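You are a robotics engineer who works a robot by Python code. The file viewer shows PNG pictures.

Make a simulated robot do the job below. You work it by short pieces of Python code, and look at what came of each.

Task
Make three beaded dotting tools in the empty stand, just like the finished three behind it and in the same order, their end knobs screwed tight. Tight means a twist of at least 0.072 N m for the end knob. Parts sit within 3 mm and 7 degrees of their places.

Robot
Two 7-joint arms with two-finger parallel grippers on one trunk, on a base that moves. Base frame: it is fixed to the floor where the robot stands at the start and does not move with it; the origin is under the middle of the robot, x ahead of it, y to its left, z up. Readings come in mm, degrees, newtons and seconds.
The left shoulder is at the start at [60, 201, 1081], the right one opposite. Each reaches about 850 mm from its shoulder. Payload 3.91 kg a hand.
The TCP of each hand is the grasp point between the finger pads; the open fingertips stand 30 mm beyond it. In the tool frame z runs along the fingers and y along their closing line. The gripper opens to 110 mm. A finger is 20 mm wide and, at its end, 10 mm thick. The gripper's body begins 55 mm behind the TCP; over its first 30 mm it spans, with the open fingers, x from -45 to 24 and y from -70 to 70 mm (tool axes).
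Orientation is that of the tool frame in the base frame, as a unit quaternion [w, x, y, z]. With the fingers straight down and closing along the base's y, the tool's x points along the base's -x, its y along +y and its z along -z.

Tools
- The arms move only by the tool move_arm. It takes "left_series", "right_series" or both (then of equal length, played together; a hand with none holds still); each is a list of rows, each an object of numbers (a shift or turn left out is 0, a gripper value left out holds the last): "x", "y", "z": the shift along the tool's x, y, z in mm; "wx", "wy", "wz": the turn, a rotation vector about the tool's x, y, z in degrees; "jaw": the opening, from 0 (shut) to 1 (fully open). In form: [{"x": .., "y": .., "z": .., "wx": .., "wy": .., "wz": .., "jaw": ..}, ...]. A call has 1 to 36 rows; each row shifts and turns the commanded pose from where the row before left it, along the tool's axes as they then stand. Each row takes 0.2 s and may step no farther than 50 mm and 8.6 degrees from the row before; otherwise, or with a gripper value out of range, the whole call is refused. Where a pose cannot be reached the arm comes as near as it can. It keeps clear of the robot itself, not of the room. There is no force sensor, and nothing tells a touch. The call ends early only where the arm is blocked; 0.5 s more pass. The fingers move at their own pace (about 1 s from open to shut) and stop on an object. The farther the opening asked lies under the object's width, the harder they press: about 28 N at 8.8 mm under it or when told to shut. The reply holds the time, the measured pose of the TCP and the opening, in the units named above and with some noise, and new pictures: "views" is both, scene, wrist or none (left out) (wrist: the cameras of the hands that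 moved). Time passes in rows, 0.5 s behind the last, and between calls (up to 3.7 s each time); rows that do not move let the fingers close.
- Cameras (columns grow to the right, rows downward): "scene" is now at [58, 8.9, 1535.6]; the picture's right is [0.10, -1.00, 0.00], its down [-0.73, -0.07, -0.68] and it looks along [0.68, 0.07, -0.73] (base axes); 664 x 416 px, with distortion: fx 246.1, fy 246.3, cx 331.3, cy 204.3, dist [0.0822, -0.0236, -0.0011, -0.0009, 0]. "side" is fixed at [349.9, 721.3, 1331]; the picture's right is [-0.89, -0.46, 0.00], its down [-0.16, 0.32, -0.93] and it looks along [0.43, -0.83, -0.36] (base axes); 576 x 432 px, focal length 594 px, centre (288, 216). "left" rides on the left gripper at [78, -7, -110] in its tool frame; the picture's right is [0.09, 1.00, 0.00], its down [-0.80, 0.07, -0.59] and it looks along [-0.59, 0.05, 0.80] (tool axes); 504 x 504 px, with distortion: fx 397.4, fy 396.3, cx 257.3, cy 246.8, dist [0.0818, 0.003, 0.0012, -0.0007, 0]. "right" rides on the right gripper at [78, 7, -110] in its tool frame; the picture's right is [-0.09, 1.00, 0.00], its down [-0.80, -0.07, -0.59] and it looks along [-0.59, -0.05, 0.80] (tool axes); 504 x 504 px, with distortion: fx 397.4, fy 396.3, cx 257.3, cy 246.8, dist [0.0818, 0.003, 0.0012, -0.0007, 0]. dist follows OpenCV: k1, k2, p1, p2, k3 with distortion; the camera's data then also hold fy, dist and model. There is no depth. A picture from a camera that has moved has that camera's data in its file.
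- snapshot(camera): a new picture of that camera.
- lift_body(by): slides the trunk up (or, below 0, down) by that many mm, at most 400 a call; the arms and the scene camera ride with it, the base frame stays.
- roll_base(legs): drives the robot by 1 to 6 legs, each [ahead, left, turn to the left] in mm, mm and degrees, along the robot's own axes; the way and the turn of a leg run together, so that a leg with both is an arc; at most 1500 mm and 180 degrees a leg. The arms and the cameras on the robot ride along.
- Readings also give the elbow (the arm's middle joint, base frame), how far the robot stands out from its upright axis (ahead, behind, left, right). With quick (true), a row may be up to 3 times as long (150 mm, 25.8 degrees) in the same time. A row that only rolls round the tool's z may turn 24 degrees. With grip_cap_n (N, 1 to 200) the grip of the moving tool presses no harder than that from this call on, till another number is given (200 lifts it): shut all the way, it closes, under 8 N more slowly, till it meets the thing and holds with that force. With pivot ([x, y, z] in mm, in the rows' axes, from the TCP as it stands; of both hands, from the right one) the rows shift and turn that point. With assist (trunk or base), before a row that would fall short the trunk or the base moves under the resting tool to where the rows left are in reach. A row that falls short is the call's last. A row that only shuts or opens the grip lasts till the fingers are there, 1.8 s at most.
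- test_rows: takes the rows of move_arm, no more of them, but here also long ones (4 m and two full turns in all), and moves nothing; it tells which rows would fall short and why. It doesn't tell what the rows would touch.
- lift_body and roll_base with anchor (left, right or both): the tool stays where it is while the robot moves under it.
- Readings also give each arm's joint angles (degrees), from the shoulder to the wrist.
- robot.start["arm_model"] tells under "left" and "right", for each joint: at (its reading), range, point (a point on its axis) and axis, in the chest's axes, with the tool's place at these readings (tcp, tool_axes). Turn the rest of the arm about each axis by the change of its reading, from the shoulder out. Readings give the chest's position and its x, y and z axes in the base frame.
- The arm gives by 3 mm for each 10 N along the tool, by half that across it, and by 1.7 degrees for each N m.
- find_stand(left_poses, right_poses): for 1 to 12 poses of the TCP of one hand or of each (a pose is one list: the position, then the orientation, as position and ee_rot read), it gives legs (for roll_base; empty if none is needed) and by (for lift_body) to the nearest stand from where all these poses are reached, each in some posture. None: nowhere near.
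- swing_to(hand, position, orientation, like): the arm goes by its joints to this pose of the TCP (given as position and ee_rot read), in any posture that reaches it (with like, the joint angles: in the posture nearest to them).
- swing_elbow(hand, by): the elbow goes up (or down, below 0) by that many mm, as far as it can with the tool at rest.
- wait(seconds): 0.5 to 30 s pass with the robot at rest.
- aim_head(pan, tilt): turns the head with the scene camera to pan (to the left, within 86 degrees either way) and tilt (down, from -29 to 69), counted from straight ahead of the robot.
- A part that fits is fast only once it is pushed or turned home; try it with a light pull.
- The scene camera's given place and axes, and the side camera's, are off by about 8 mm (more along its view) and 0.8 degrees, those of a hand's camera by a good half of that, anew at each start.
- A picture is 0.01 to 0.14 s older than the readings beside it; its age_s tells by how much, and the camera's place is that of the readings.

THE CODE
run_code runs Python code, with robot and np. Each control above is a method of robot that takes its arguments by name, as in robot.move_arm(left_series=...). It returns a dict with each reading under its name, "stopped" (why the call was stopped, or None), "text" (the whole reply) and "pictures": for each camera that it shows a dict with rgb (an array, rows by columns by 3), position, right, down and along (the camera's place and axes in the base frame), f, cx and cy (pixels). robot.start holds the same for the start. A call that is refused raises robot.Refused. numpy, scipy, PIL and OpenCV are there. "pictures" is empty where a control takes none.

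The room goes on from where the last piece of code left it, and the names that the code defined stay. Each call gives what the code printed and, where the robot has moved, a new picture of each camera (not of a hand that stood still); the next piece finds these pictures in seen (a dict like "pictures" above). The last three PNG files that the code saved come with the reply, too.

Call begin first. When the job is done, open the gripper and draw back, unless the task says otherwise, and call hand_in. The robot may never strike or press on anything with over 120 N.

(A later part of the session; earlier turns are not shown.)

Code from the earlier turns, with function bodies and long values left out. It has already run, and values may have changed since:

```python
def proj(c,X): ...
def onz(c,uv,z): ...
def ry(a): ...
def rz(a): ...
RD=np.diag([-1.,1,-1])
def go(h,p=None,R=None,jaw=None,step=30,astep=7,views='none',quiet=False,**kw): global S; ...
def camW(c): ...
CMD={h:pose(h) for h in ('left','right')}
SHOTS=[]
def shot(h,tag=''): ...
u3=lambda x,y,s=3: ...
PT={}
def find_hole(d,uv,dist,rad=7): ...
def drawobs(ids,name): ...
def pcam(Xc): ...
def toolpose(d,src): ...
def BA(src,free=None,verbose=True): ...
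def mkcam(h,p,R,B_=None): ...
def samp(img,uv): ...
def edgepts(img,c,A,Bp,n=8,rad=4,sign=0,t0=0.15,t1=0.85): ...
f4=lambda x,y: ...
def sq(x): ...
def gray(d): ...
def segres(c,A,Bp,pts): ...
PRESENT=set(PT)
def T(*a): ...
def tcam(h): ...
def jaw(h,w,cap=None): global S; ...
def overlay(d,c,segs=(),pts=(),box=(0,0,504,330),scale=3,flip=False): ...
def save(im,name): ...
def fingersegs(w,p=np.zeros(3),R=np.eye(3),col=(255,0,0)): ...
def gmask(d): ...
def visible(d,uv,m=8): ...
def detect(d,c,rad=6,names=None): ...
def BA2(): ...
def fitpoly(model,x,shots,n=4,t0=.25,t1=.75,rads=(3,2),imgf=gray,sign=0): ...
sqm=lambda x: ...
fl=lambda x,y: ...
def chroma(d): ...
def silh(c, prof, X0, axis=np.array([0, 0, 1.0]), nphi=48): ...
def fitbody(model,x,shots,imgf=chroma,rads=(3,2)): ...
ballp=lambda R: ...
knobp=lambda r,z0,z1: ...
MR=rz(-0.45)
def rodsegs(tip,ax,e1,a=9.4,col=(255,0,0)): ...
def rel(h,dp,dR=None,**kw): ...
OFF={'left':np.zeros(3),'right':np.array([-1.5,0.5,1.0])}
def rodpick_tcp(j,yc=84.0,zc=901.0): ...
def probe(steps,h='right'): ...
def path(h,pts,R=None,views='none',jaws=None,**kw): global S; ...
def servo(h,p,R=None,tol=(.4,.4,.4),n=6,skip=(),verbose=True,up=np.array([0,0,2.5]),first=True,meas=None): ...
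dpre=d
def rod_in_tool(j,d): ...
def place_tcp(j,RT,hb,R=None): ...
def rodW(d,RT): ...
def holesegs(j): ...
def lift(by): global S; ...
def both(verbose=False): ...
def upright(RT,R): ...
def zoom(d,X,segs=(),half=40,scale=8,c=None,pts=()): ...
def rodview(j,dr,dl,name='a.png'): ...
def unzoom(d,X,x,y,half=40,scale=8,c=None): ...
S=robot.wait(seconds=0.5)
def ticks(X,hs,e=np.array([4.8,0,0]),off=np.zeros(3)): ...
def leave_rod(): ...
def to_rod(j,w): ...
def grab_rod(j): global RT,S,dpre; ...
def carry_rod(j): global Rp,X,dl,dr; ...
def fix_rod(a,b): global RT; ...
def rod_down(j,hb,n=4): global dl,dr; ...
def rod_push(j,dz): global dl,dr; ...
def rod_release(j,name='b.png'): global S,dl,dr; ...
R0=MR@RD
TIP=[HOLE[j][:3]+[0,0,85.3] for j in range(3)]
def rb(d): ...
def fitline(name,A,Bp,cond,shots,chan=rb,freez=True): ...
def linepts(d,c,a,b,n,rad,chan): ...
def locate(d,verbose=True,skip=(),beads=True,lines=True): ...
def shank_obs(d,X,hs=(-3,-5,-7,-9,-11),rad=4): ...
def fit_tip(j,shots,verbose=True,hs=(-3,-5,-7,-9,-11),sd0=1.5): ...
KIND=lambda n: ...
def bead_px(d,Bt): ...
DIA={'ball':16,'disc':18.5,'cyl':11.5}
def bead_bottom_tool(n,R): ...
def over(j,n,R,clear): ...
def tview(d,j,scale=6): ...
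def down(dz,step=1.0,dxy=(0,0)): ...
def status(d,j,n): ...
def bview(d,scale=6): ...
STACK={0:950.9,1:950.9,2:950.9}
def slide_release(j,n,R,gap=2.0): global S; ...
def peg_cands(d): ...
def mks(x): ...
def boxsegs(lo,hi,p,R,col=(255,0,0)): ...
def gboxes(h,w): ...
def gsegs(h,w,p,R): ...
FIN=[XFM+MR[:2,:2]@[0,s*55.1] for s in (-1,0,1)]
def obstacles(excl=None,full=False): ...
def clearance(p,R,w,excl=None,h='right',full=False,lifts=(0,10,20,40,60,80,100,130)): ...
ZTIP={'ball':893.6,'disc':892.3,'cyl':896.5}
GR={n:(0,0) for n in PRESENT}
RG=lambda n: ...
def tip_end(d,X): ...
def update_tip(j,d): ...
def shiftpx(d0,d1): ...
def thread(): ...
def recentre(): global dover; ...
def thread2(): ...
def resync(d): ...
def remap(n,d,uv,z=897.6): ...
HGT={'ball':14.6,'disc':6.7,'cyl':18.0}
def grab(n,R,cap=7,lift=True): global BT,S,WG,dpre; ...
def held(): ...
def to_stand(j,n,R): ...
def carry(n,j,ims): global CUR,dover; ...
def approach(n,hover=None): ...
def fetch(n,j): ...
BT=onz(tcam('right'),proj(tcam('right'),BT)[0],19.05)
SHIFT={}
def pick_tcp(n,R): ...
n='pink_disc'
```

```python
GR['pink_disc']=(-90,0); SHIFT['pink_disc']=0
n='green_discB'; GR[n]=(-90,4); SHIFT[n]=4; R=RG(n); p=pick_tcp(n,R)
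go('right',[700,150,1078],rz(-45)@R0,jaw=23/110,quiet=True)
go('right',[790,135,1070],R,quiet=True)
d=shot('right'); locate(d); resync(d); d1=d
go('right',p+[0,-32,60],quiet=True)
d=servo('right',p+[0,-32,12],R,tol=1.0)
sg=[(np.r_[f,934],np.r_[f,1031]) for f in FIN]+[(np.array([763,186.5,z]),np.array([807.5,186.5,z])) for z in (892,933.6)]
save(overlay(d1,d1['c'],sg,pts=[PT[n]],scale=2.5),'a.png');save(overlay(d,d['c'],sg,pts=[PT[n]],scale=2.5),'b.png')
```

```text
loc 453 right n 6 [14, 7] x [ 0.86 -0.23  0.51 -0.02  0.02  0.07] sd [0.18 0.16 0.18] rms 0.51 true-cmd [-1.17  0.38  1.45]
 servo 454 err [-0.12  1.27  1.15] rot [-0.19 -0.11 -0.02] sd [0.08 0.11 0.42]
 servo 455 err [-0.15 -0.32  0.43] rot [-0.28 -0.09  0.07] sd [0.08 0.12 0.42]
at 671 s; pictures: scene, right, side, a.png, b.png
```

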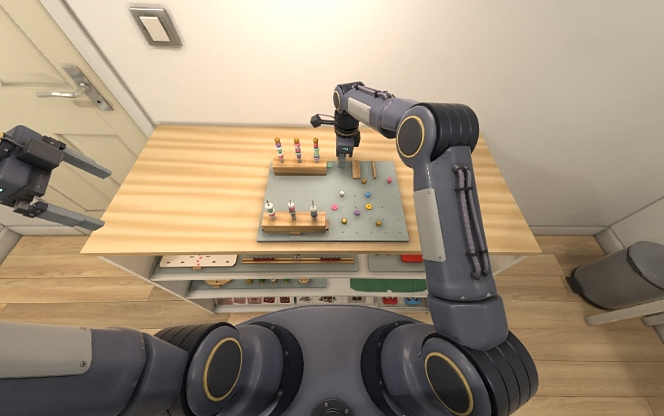

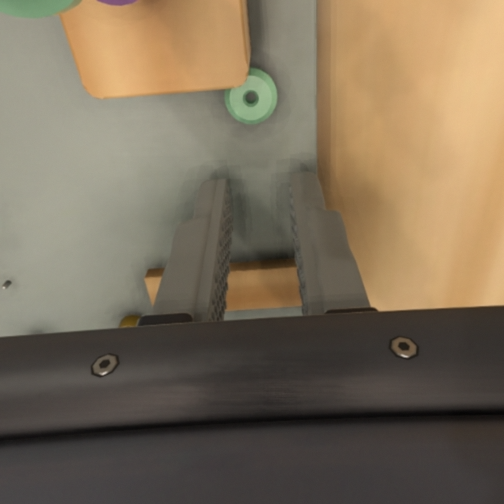

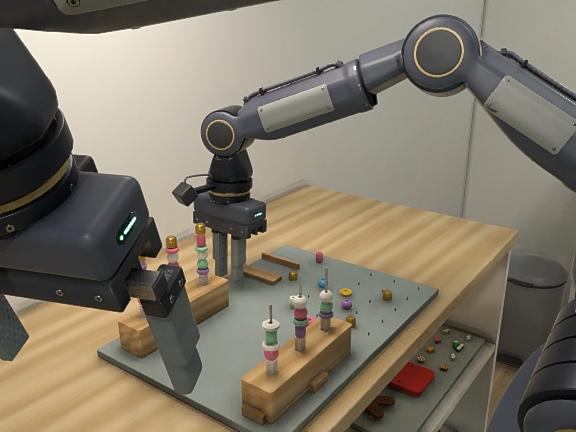

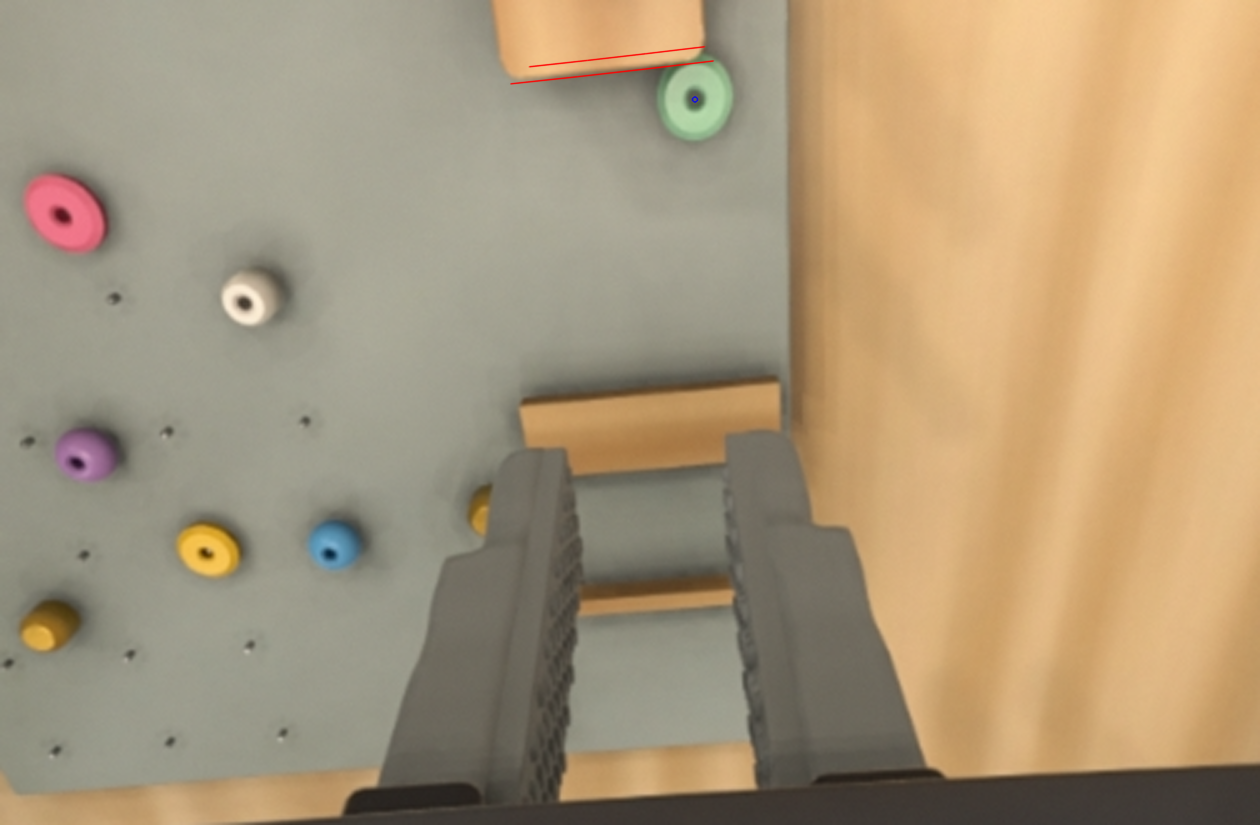

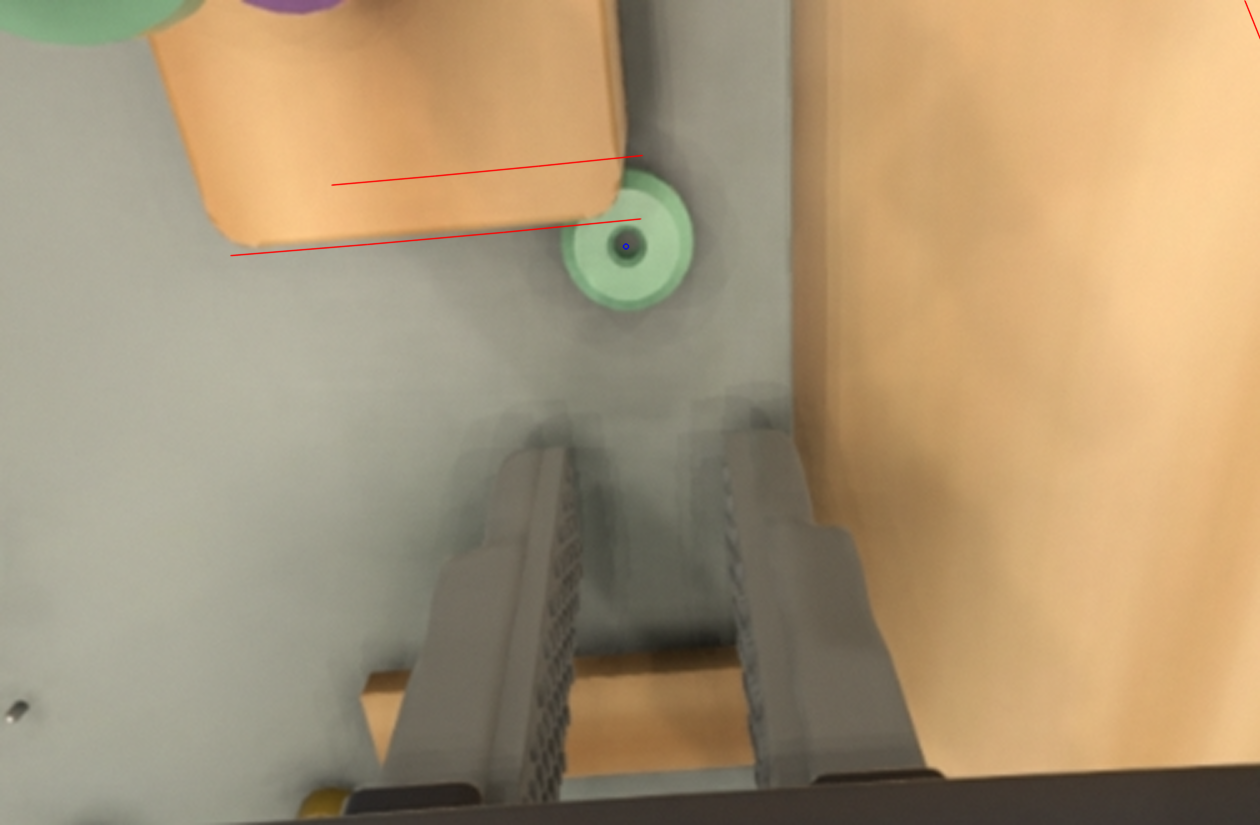

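```python
for dy in (-32,-16,0): print(dy,clearance(p+[0,dy,12],R,23,n,lifts=(0,)))
for q in ([804,135],[780,135],[750,135],[722,135]): print(q,clearance(np.r_[q,p[2]+14]+[0,-6,0],R,19,n,lifts=(0,)))
print(clearance(np.r_[722,129,p[2]],R,25,n))
o=OFF['right'].copy()
path('right',[p+o+[0,-16,12],p+o+[0,0,12],p+o+[0,0,12]])
d=shot('right'); locate(d,skip=(n,))
o[0]=(CMD['right'][0]-d['true'][0])[0]
path('right',[p+o+[0,0,k] for k in (8,5,2,2)])
d=shot('right'); locate(d,skip=(n,)); print(p-d['true'][0])
save(overlay(d,d['c'],fingersegs(d['w'],*d['true']),pts=[PT[n]],box=(130,100,390,330),scale=4),'a.png')
```

```text
-32 [(5.9, 'fin0', 3), (28.1, 'rest', 6), (35.6, 'fin1', 3)]
-16 [(13.0, 'fin0', 3), (20.3, 'fstand', 5), (22.3, 'fin1', 3)]
0 [(4.3, 'fstand', 5), (8.2, 'fin0', 1), (9.2, 'fin1', 3)]
[804, 135] [(7.3, 'fin0', 3), (19.8, 'rest', 6), (44.0, 'fin1', 3)]
[780, 135] [(7.2, 'fin0', 3), (19.8, 'rest', 6), (43.9, 'fin1', 3)]
[750, 135] [(7.0, 'fin0', 3), (19.7, 'rest', 6), (45.4, 'white_cyl', 4)]
[722, 135] [(17.4, 'white_cyl', 4), (20.3, 'rest', 6), (28.4, 'fin0', 3)]
[(14.2, 'white_cyl', 5), (18.4, 'rest', 6), (26.6, 'fin0', 3)]
loc 456 right n 0 [] x [0. 0. 0. 0. 0. 0.] sd [0.55 0.55 0.55] rms 0.00 true-cmd [-0.8  -1.74  0.13]
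loc 457 right n 0 [] x [0. 0. 0. 0. 0. 0.] sd [0.55 0.55 0.55] rms 0.00 true-cmd [ 0.42 -0.68 -1.79]
[-1.21 -0.43 -1.57]
at 672 s; pictures: scene, right, side, a.png
```

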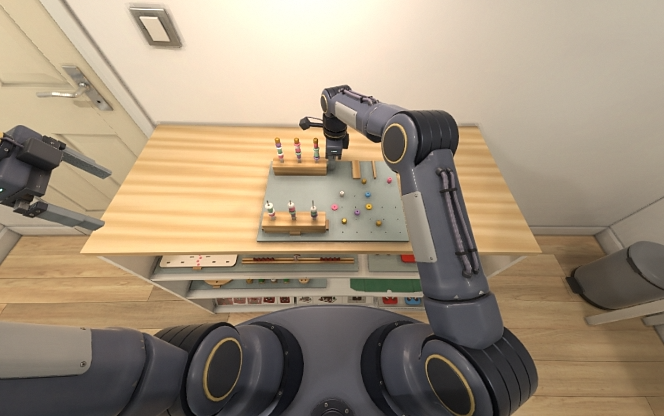

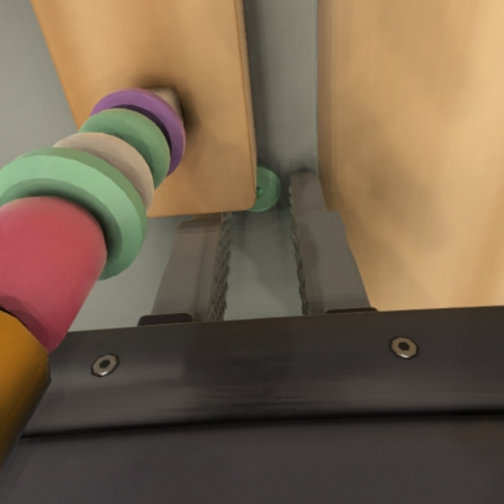

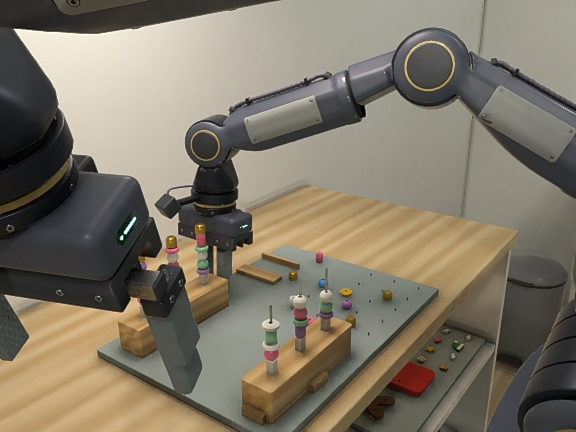

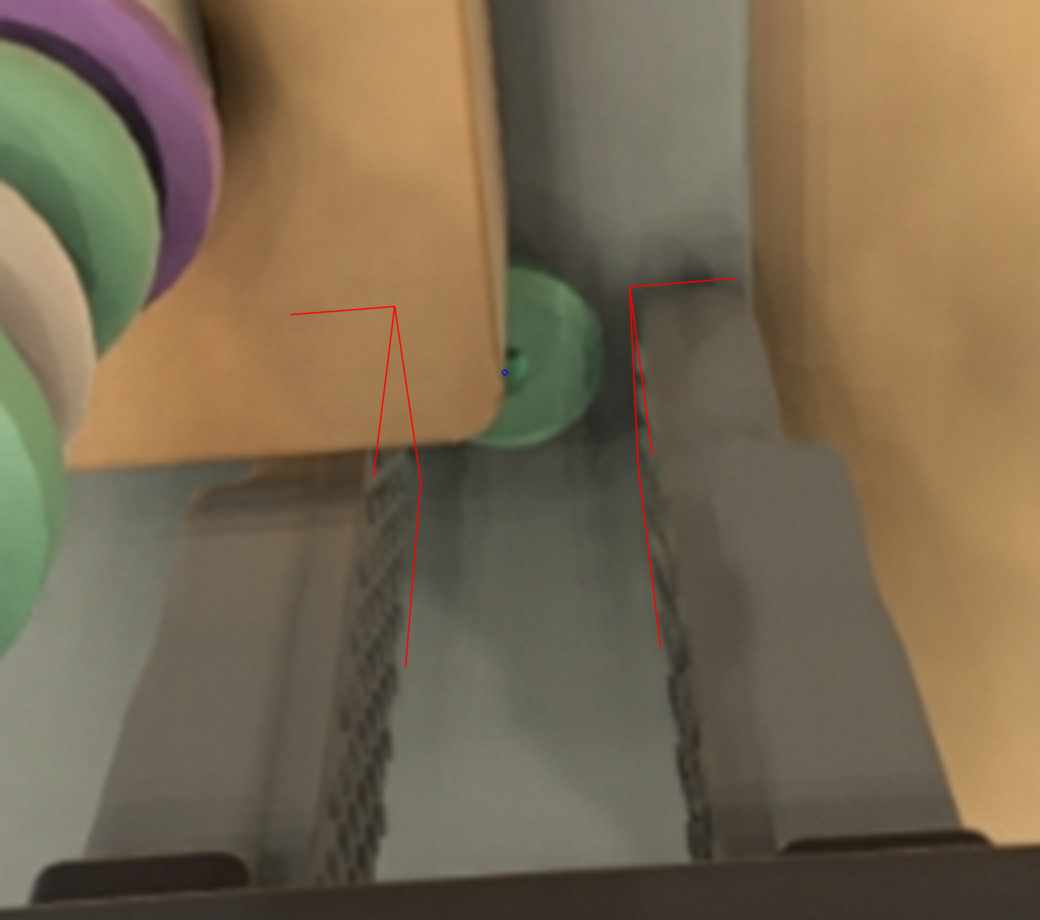

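```python
q=CMD['right'][0].copy()
path('right',[q+[-.5,0.5,-1.2],q+[-.6,0.6,-2.6],q+[-.6,0.6,-2.6]])
da=shot('right'); locate(da,skip=(n,)); print(p-da['true'][0])
print(jaw('right',0,cap=7)); S=robot.wait(seconds=0.7); db=shot('right'); WG=S['right_width']
PRESENT.discard(n)
q=CMD['right'][0].copy()
path('right',[q+[0,0,1.5],q+[0,-1,3],q+[0,-4,4],q+[0,-10,5],q+[0,-14,5]]); S=robot.wait(seconds=1); dc=shot('right'); print(WG,S['right_width'])
BT=np.array([5,0,25.5])
save(np.hstack([bview(x) for x in (da,db,dc)]),'a.png')
```

```text
loc 458 right n 0 [] x [0. 0. 0. 0. 0. 0.] sd [0.55 0.55 0.55] rms 0.00 true-cmd [ 0.44 -1.07  0.48]
[-0.63 -0.63 -1.25]
18.7
18.7 18.7
at 677 s; pictures: scene, right, side, a.png
```

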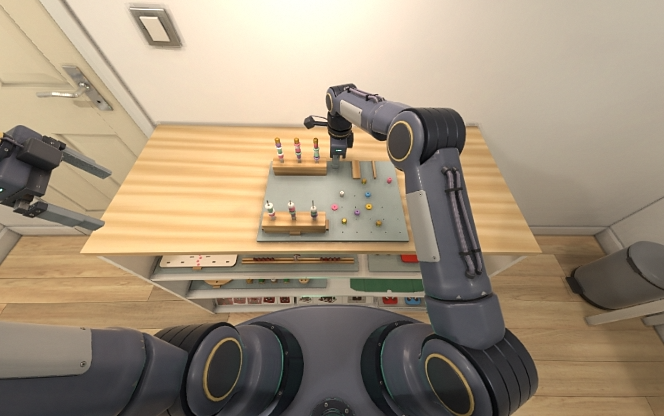

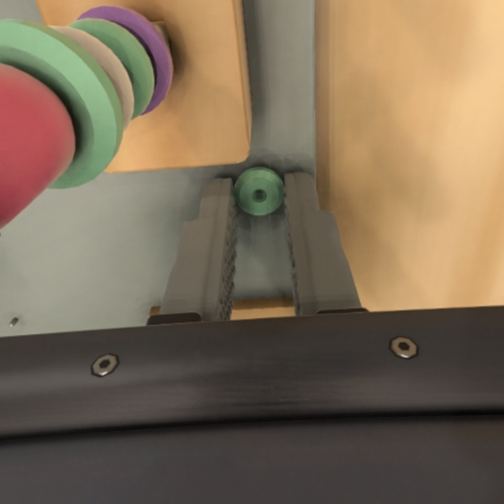

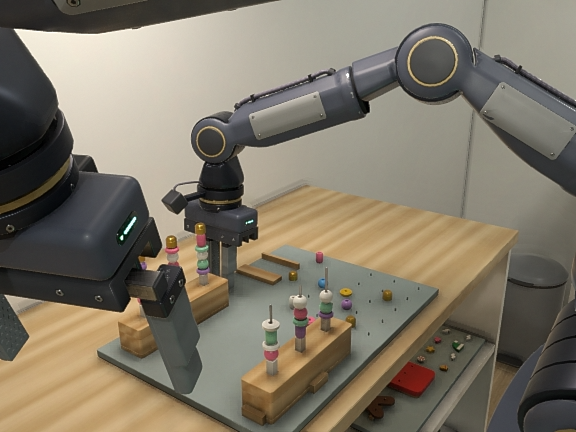

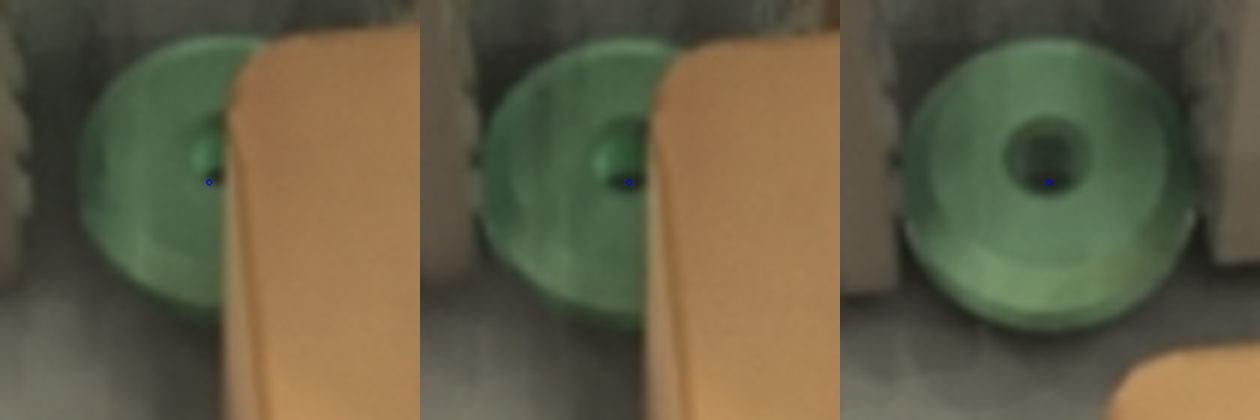

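```python
z0=q[2]
path('right',[q+[0,-16,10],q+[0,-22,15],q+[0,-34,15],q+[0,-42,15]]+[q+[-k,-42,15] for k in np.linspace(0,82,9)[1:]]); held()
d=shot('right'); locate(d)
t=CMD['right'][0].copy(); dz=(d['true'][0][2]-(p[2]+0.5))
path('right',[t-[0,0,k] for k in np.linspace(0,dz,6)[1:]]+[t-[0,0,dz]]); held()
d=shot('right'); locate(d); print(d['true'][0][2]-p[2])
jaw('right',24); S=robot.wait(seconds=0.5)
t=CMD['right'][0].copy(); path('right',[t+[0,0,k] for k in (2,5,12,30,50)])
d=shot('right'); locate(d)
pt,Rt=SHOTS[-2]['true']; X=pt+Rt@np.array([3.7,0,25.5]); X[2]=897.6
remap(n,d,proj(d['c'],X)[0]); PRESENT.add(n); GR[n]=(0,0); SHIFT[n]=0
save(overlay(d,d['c'],pts=[PT[n]],scale=2),'b.png')
fetch(n,0)
```

```text
loc 461 right n 4 [2] x [ 1.04  0.34 -0.86  0.02  0.03 -0.02] sd [0.1  0.08 0.11] rms 1.91 true-cmd [ 1.84 -1.24 -0.06]
loc 462 right n 1 [] x [-0.21  0.2  -0.01  0.    0.   -0.  ] sd [0.2  0.23 0.47] rms 0.04 true-cmd [ 0.58 -0.9  -0.32]
0.24516403238203566
loc 463 right n 4 [8] x [ 0.47 -0.11  0.35  0.01  0.04 -0.01] sd [0.12 0.1  0.1 ] rms 1.00 true-cmd [ 0.63 -2.68  0.63]
green_discB [722.71 134.2  897.6 ]
green_discB clearance [(11.5, 'fin0', 0), (17.2, 'rest', 4), (28.2, 'white_cyl', 7)]
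green_discB pick err [-0.02 -0.33  0.2 ] sd [0.12 0.06 0.29] tries 2
  width 18.8 18.3 B0 [-0.04 -0.22 24.2 ] B1 [-0.21  0.06 24.26] close shift [0.75 0.25] 0.98
  tip 0 moved [-0.03  0.05] dx meas -0.05232932615168791 off hole [0.21 0.55]
  over rod err [0.64 0.91 0.05] sd [0.13 0.19 0.16] shot 489
at 721 s; pictures: scene, right, side, b.png, a.png
```

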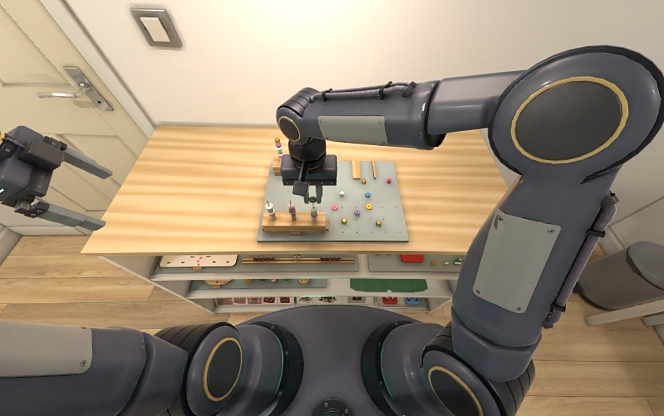

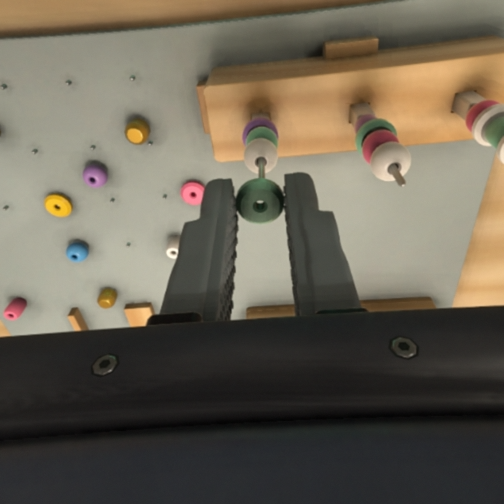

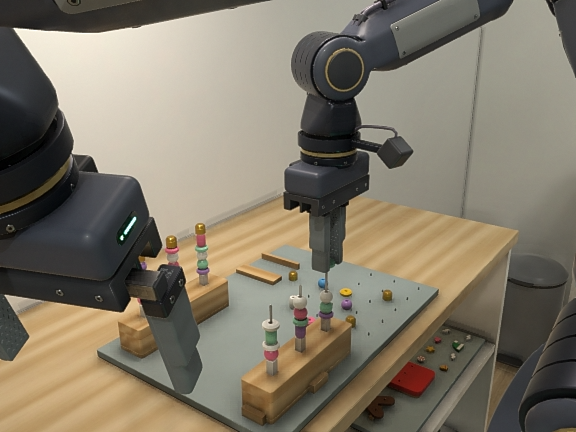

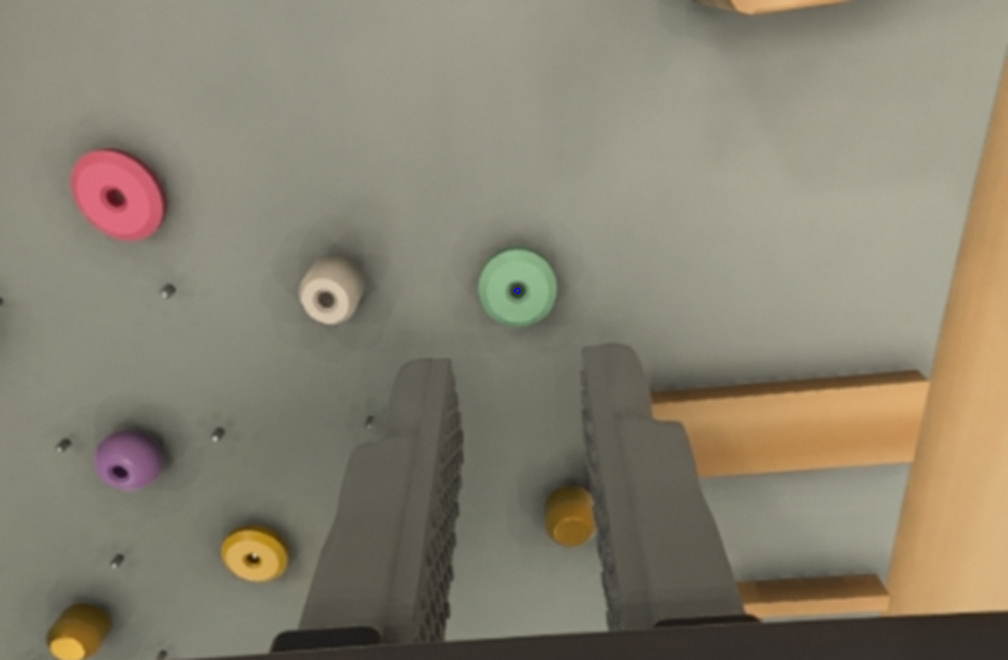

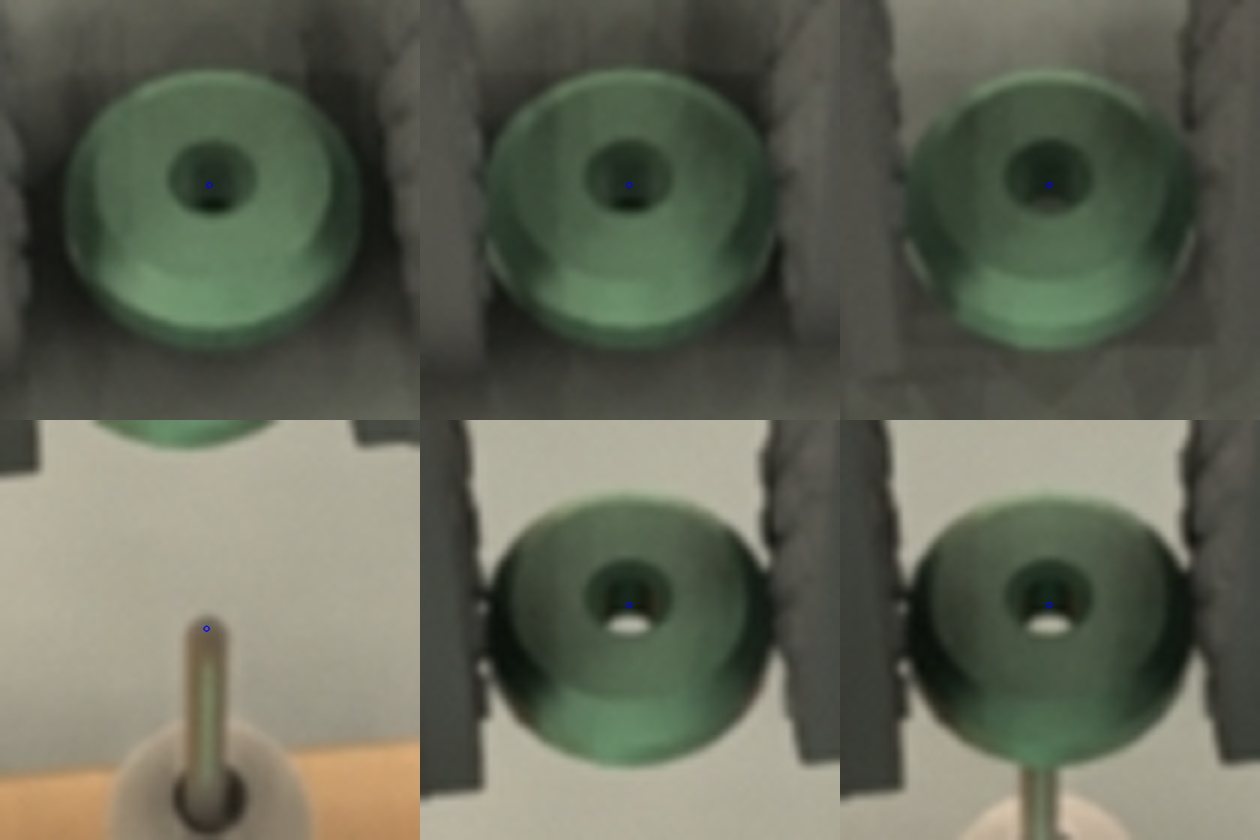

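```python
thread2(); print(STACK)
fetch('purple_ball',2)
```

```text
over rod err [-0.34  0.14 -0.59] shot 492
  bead bottom - tip [ 0.31  0.   -1.83] w 18.3
  shift [0. 0.] 0.97915006
  bead bottom - tip [ 0.28  0.35 -4.39] w 18.3
  shift [-0.5  1. ] 0.7535361 lag 0.015661820162904405
  bead bottom - tip [  0.29  -0.25 -28.75] w 18.3
{0: 994.6, 1: 1005.8, 2: 997.9}
purple_ball clearance [(10.3, 'peg', 6), (12.2, 'yellow_disc', 4), (20.0, 'knob2', 6)]
purple_ball pick err [-0.39  0.08 -0.65] sd [0.15 0.07 0.22] tries 1
  width 15.2 15.2 B0 [ 0.45  0.13 19.62] B1 [ 0.27  0.21 19.91] close shift [0.25 0.  ] 0.84
  tip 2 moved [ 0.09 -0.06] dx meas 0.15649323071514762 off hole [0.08 0.41]
  over rod err [ 0.3  -0.24 -0.11] sd [0.18 0.19 0.2 ] shot 508
at 754 s; pictures: scene, right, side, b.png, a.png
```

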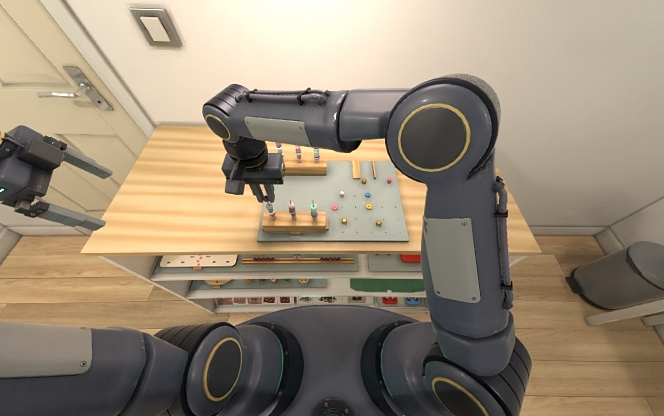

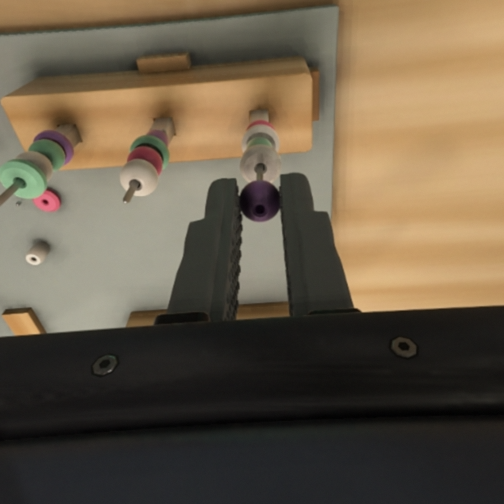

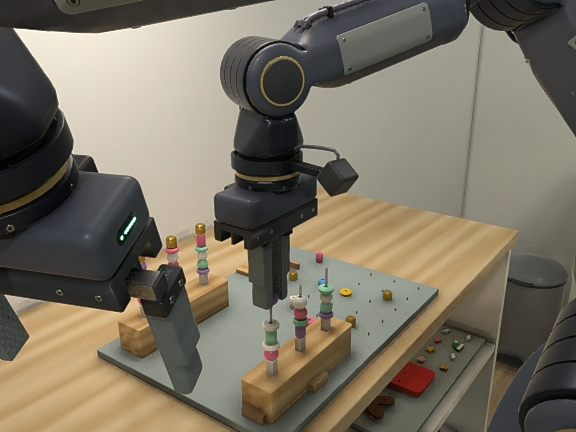

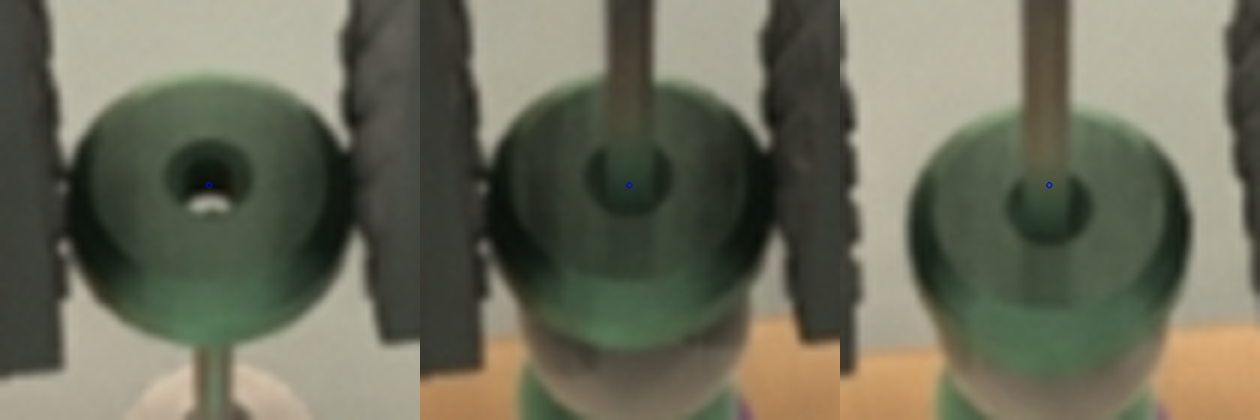

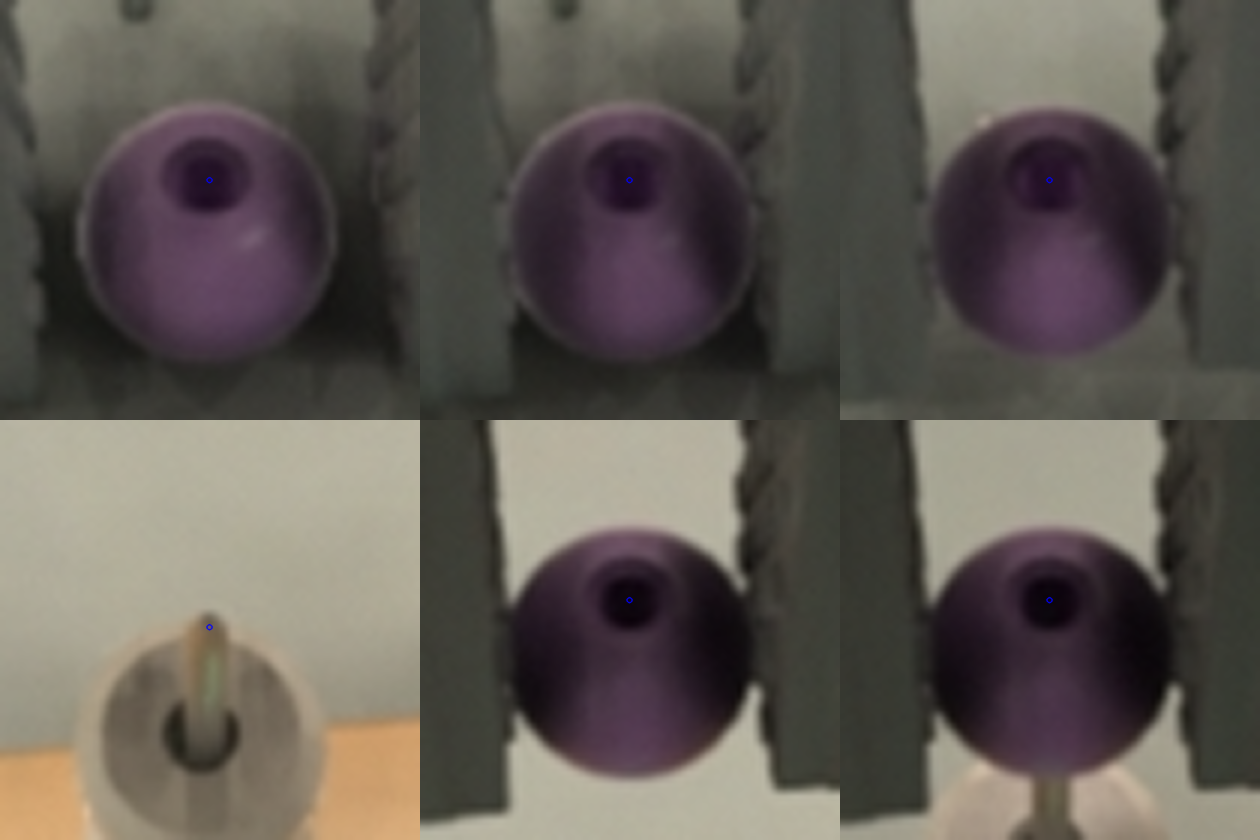

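```python
thread2()
TIPSAVE=[t.copy() for t in TIP]
fetch('pink_disc',1)
```

```text
bead bottom - tip [ 0.04  0.58 -3.53] w 15.2
  shift [0. 0.] 0.9974152
  bead bottom - tip [-0.32 -0.59 -5.05] w 15.2
  shift [0. 0.] 0.9975441 lag -0.15150740093235981
  bead bottom - tip [ -0.18  -0.3  -18.69] w 15.2
pink_disc clearance [(15.2, 'peg', 6), (15.7, 'stack0', 1), (17.1, 'stand', 5)]
pink_disc pick err [-0.16  0.09 -0.05] sd [0.06 0.11 0.13] tries 3
  width 17.4 17.4 B0 [ 0.15 -0.13 24.49] B1 [-0.58  0.   24.55] close shift [0.5 1.5] 0.93
  tip 1 moved [0.07 0.01] dx meas 0.11675451359080805 off hole [0.09 0.21]
  over rod err [ 0.2  -0.1  -0.65] sd [0.16 0.15 0.14] shot 531
at 791 s; pictures: scene, right, side, b.png, a.png
```

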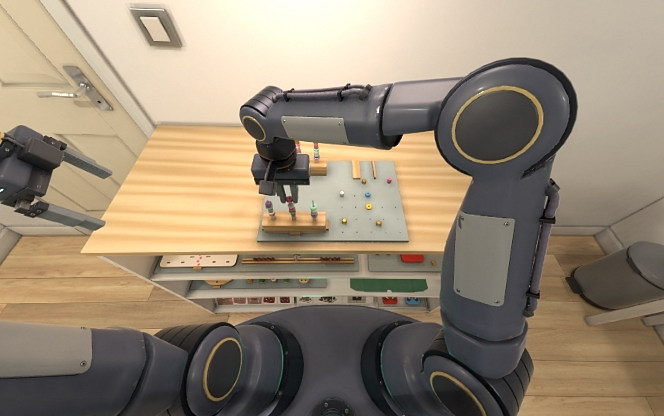

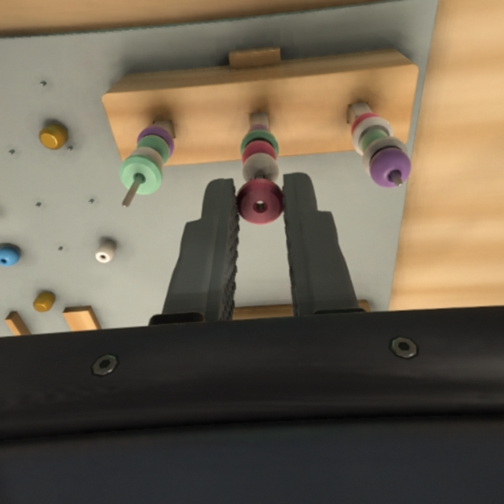

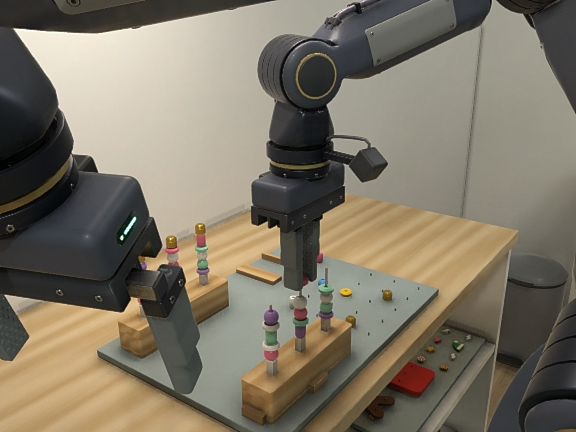

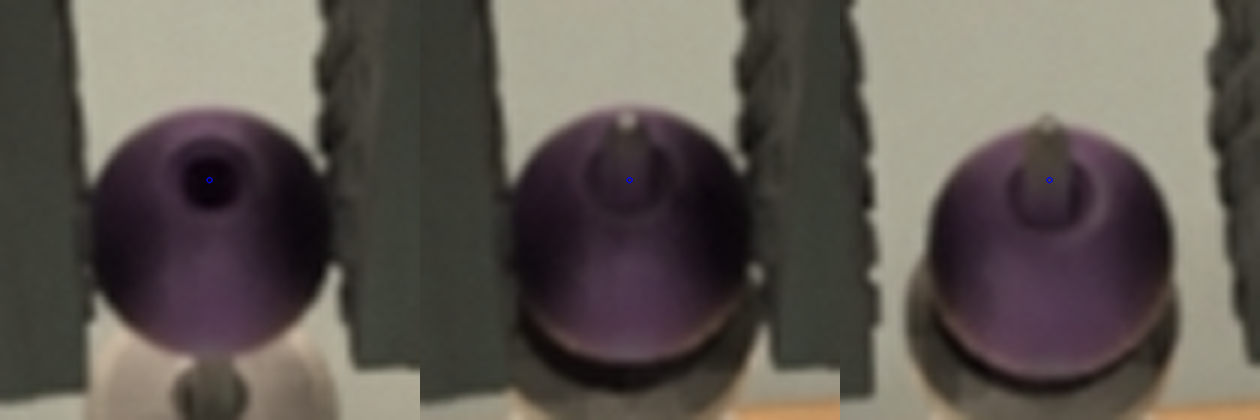

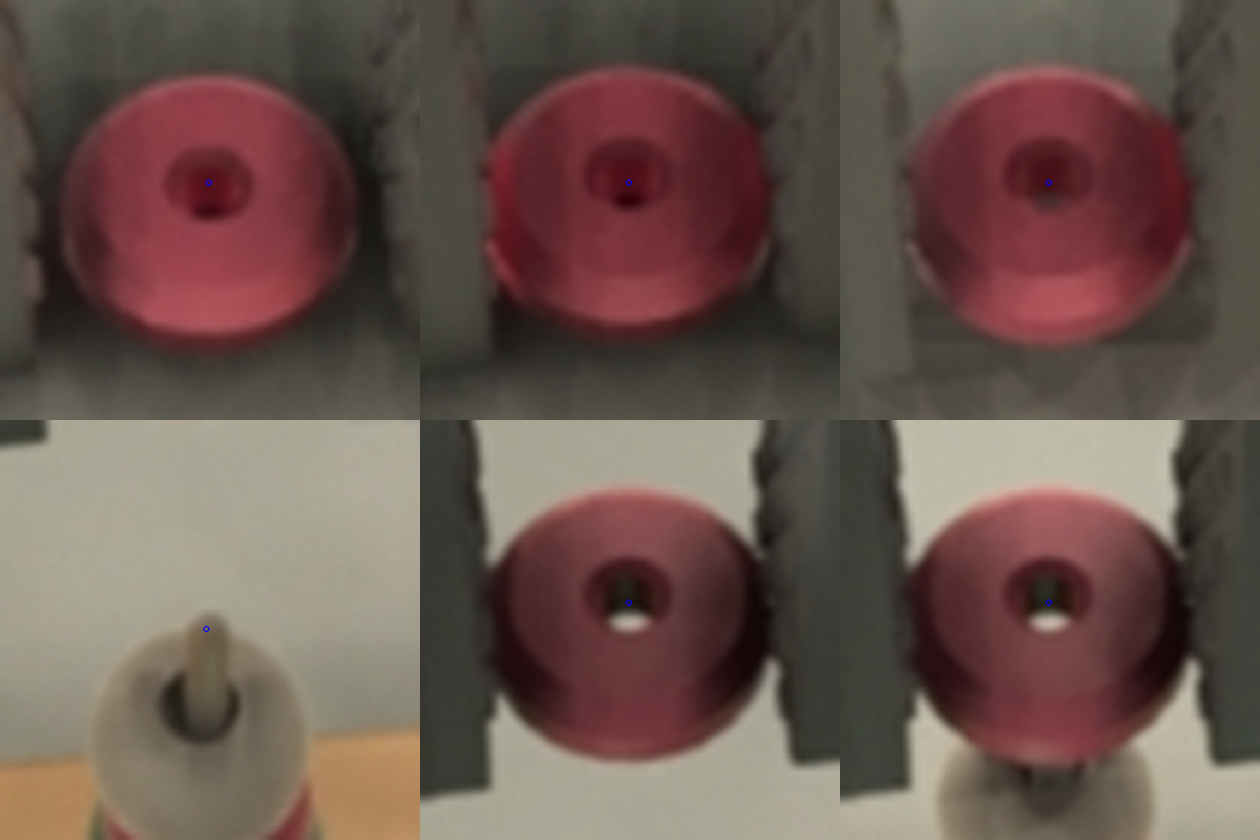

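```python
thread2()
fetch('pink_cyl',0)
```

```text
bead bottom - tip [-0.76 -0.71 -2.69] w 17.4
  shift [0. 0.] 0.732039
  bead bottom - tip [-0.42 -0.75 -4.26] w 17.4
  shift [0.   0.75] 0.87414503 lag 0.08746957921380272
  bead bottom - tip [ -0.47   0.37 -10.12] w 17.4
pink_cyl clearance [(19.9, 'rest2', 6), (52.9, 'knob0', 7), (60.2, 'blue_ball', 7)]
pink_cyl pick err [ 0.18 -0.28  0.67] sd [0.23 0.08 0.35] tries 1
  width 11.7 11.7 B0 [-0.17 -0.3  17.13] B1 [-0.42 -0.04 17.49] close shift [0.75 0.  ] 0.94
  tip 0 moved [-0.01 -0.4 ] dx meas 0.0730354610049025 off hole [0.2  0.15]
  over rod err [-0.22  0.23  0.45] sd [0.14 0.21 0.17] shot 550
at 825 s; pictures: scene, right, side, b.png, a.png
```

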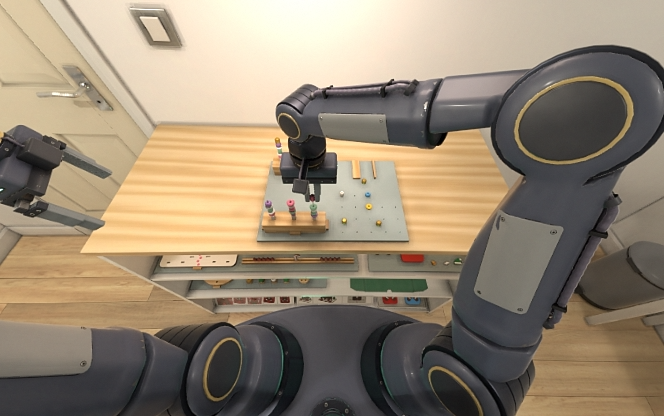

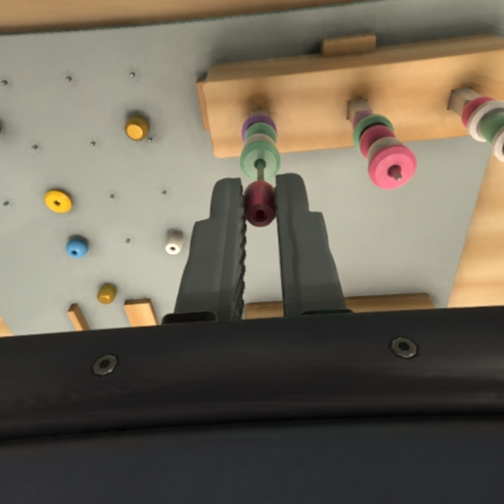

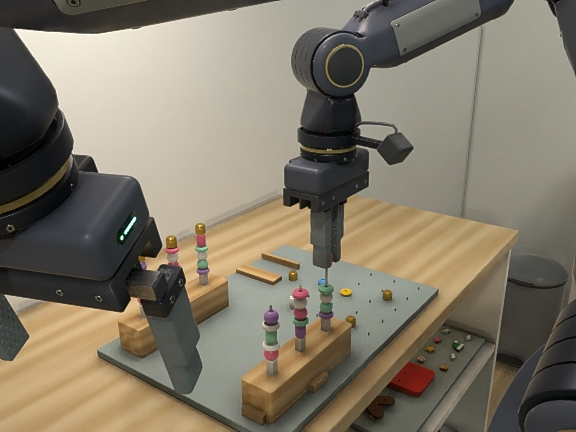

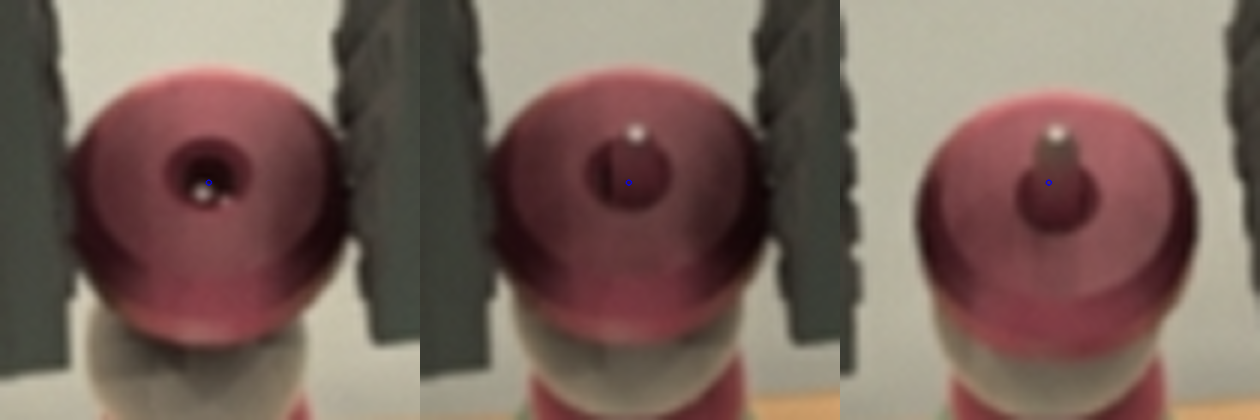

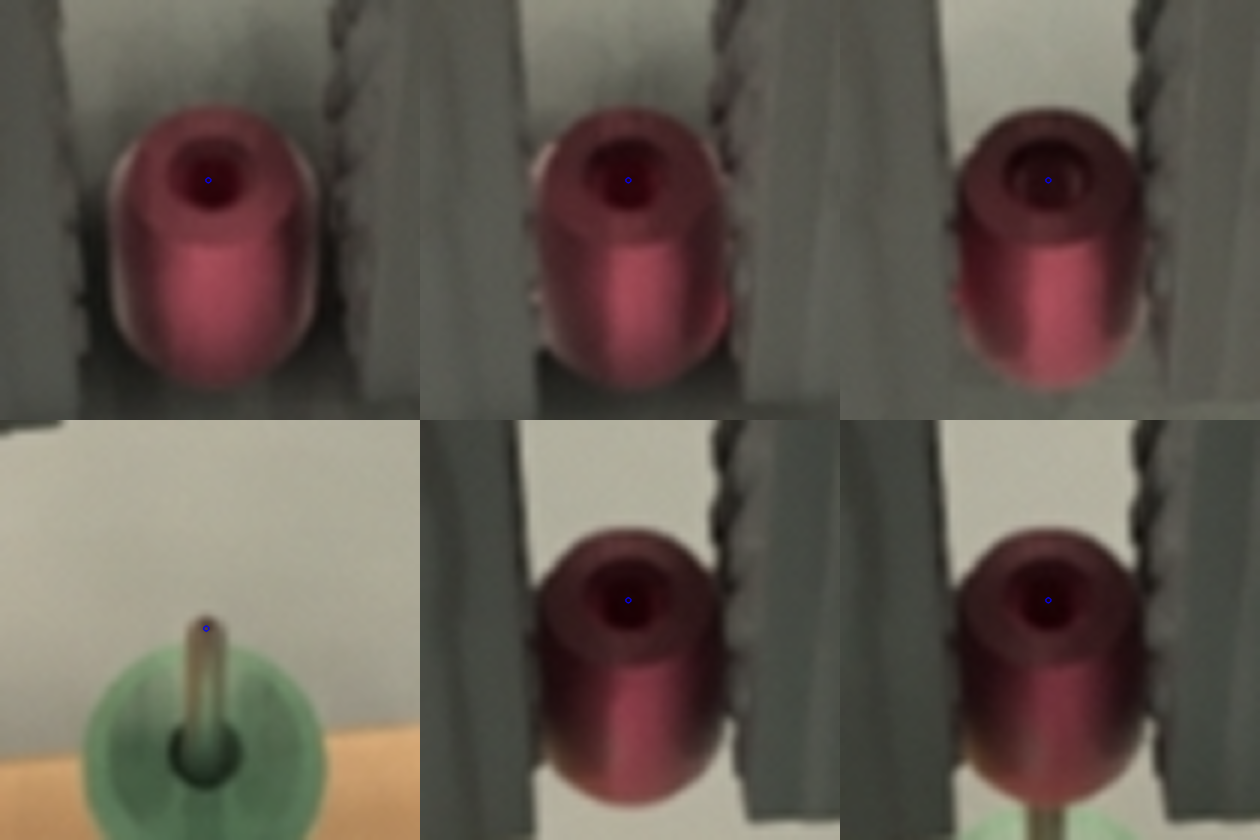

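```python
thread2(); print(STACK)
go('right',[660,270,1085],R0,jaw=60/110,quiet=True)
go('right',[690,272,1075],MR@ry(-45)@RD,quiet=True)
go('right',[700,272,1035],MR@ry(-45)@RD,quiet=True)
dm=shot('right'); locate(dm)
def vt(xy,zs,d,half=12):
    c=d['c']; v=np.array([*(xy-c['position'][:2]),0]); v/=np.linalg.norm(v); e=np.cross(v,[0,0,1.])
    return [(np.r_[xy,z]-e*half,np.r_[xy,z]+e*half,(255,0,0) if z%10==0 else (0,0,255)) for z in zs]
save(overlay(dm,dm['c'],sum([vt(f,range(1000,1036,5),dm) for f in FIN],[]),box=(100,60,430,330),scale=4.5,flip=True),'a.png')
```

```text
bead bottom - tip [ 0.05 -0.16 -2.18] w 11.7
  shift [0. 0.] 0.99143636
  bead bottom - tip [-0.07 -1.34 -5.34] w 11.7
  shift [0. 0.] 0.9932173 lag 0.1132254138915414
  bead bottom - tip [ -0.75  -0.07 -21.84] w 11.7
{0: 1012.6, 1: 1012.5, 2: 1012.5}
loc 555 right n 0 [6] x [ 0.13 -0.    0.2   0.   -0.01 -0.  ] sd [0.48 0.55 0.36] rms 0.66 true-cmd [ 2.6  -1.4   0.54]
at 836 s; pictures: scene, right, side, b.png, a.png
```

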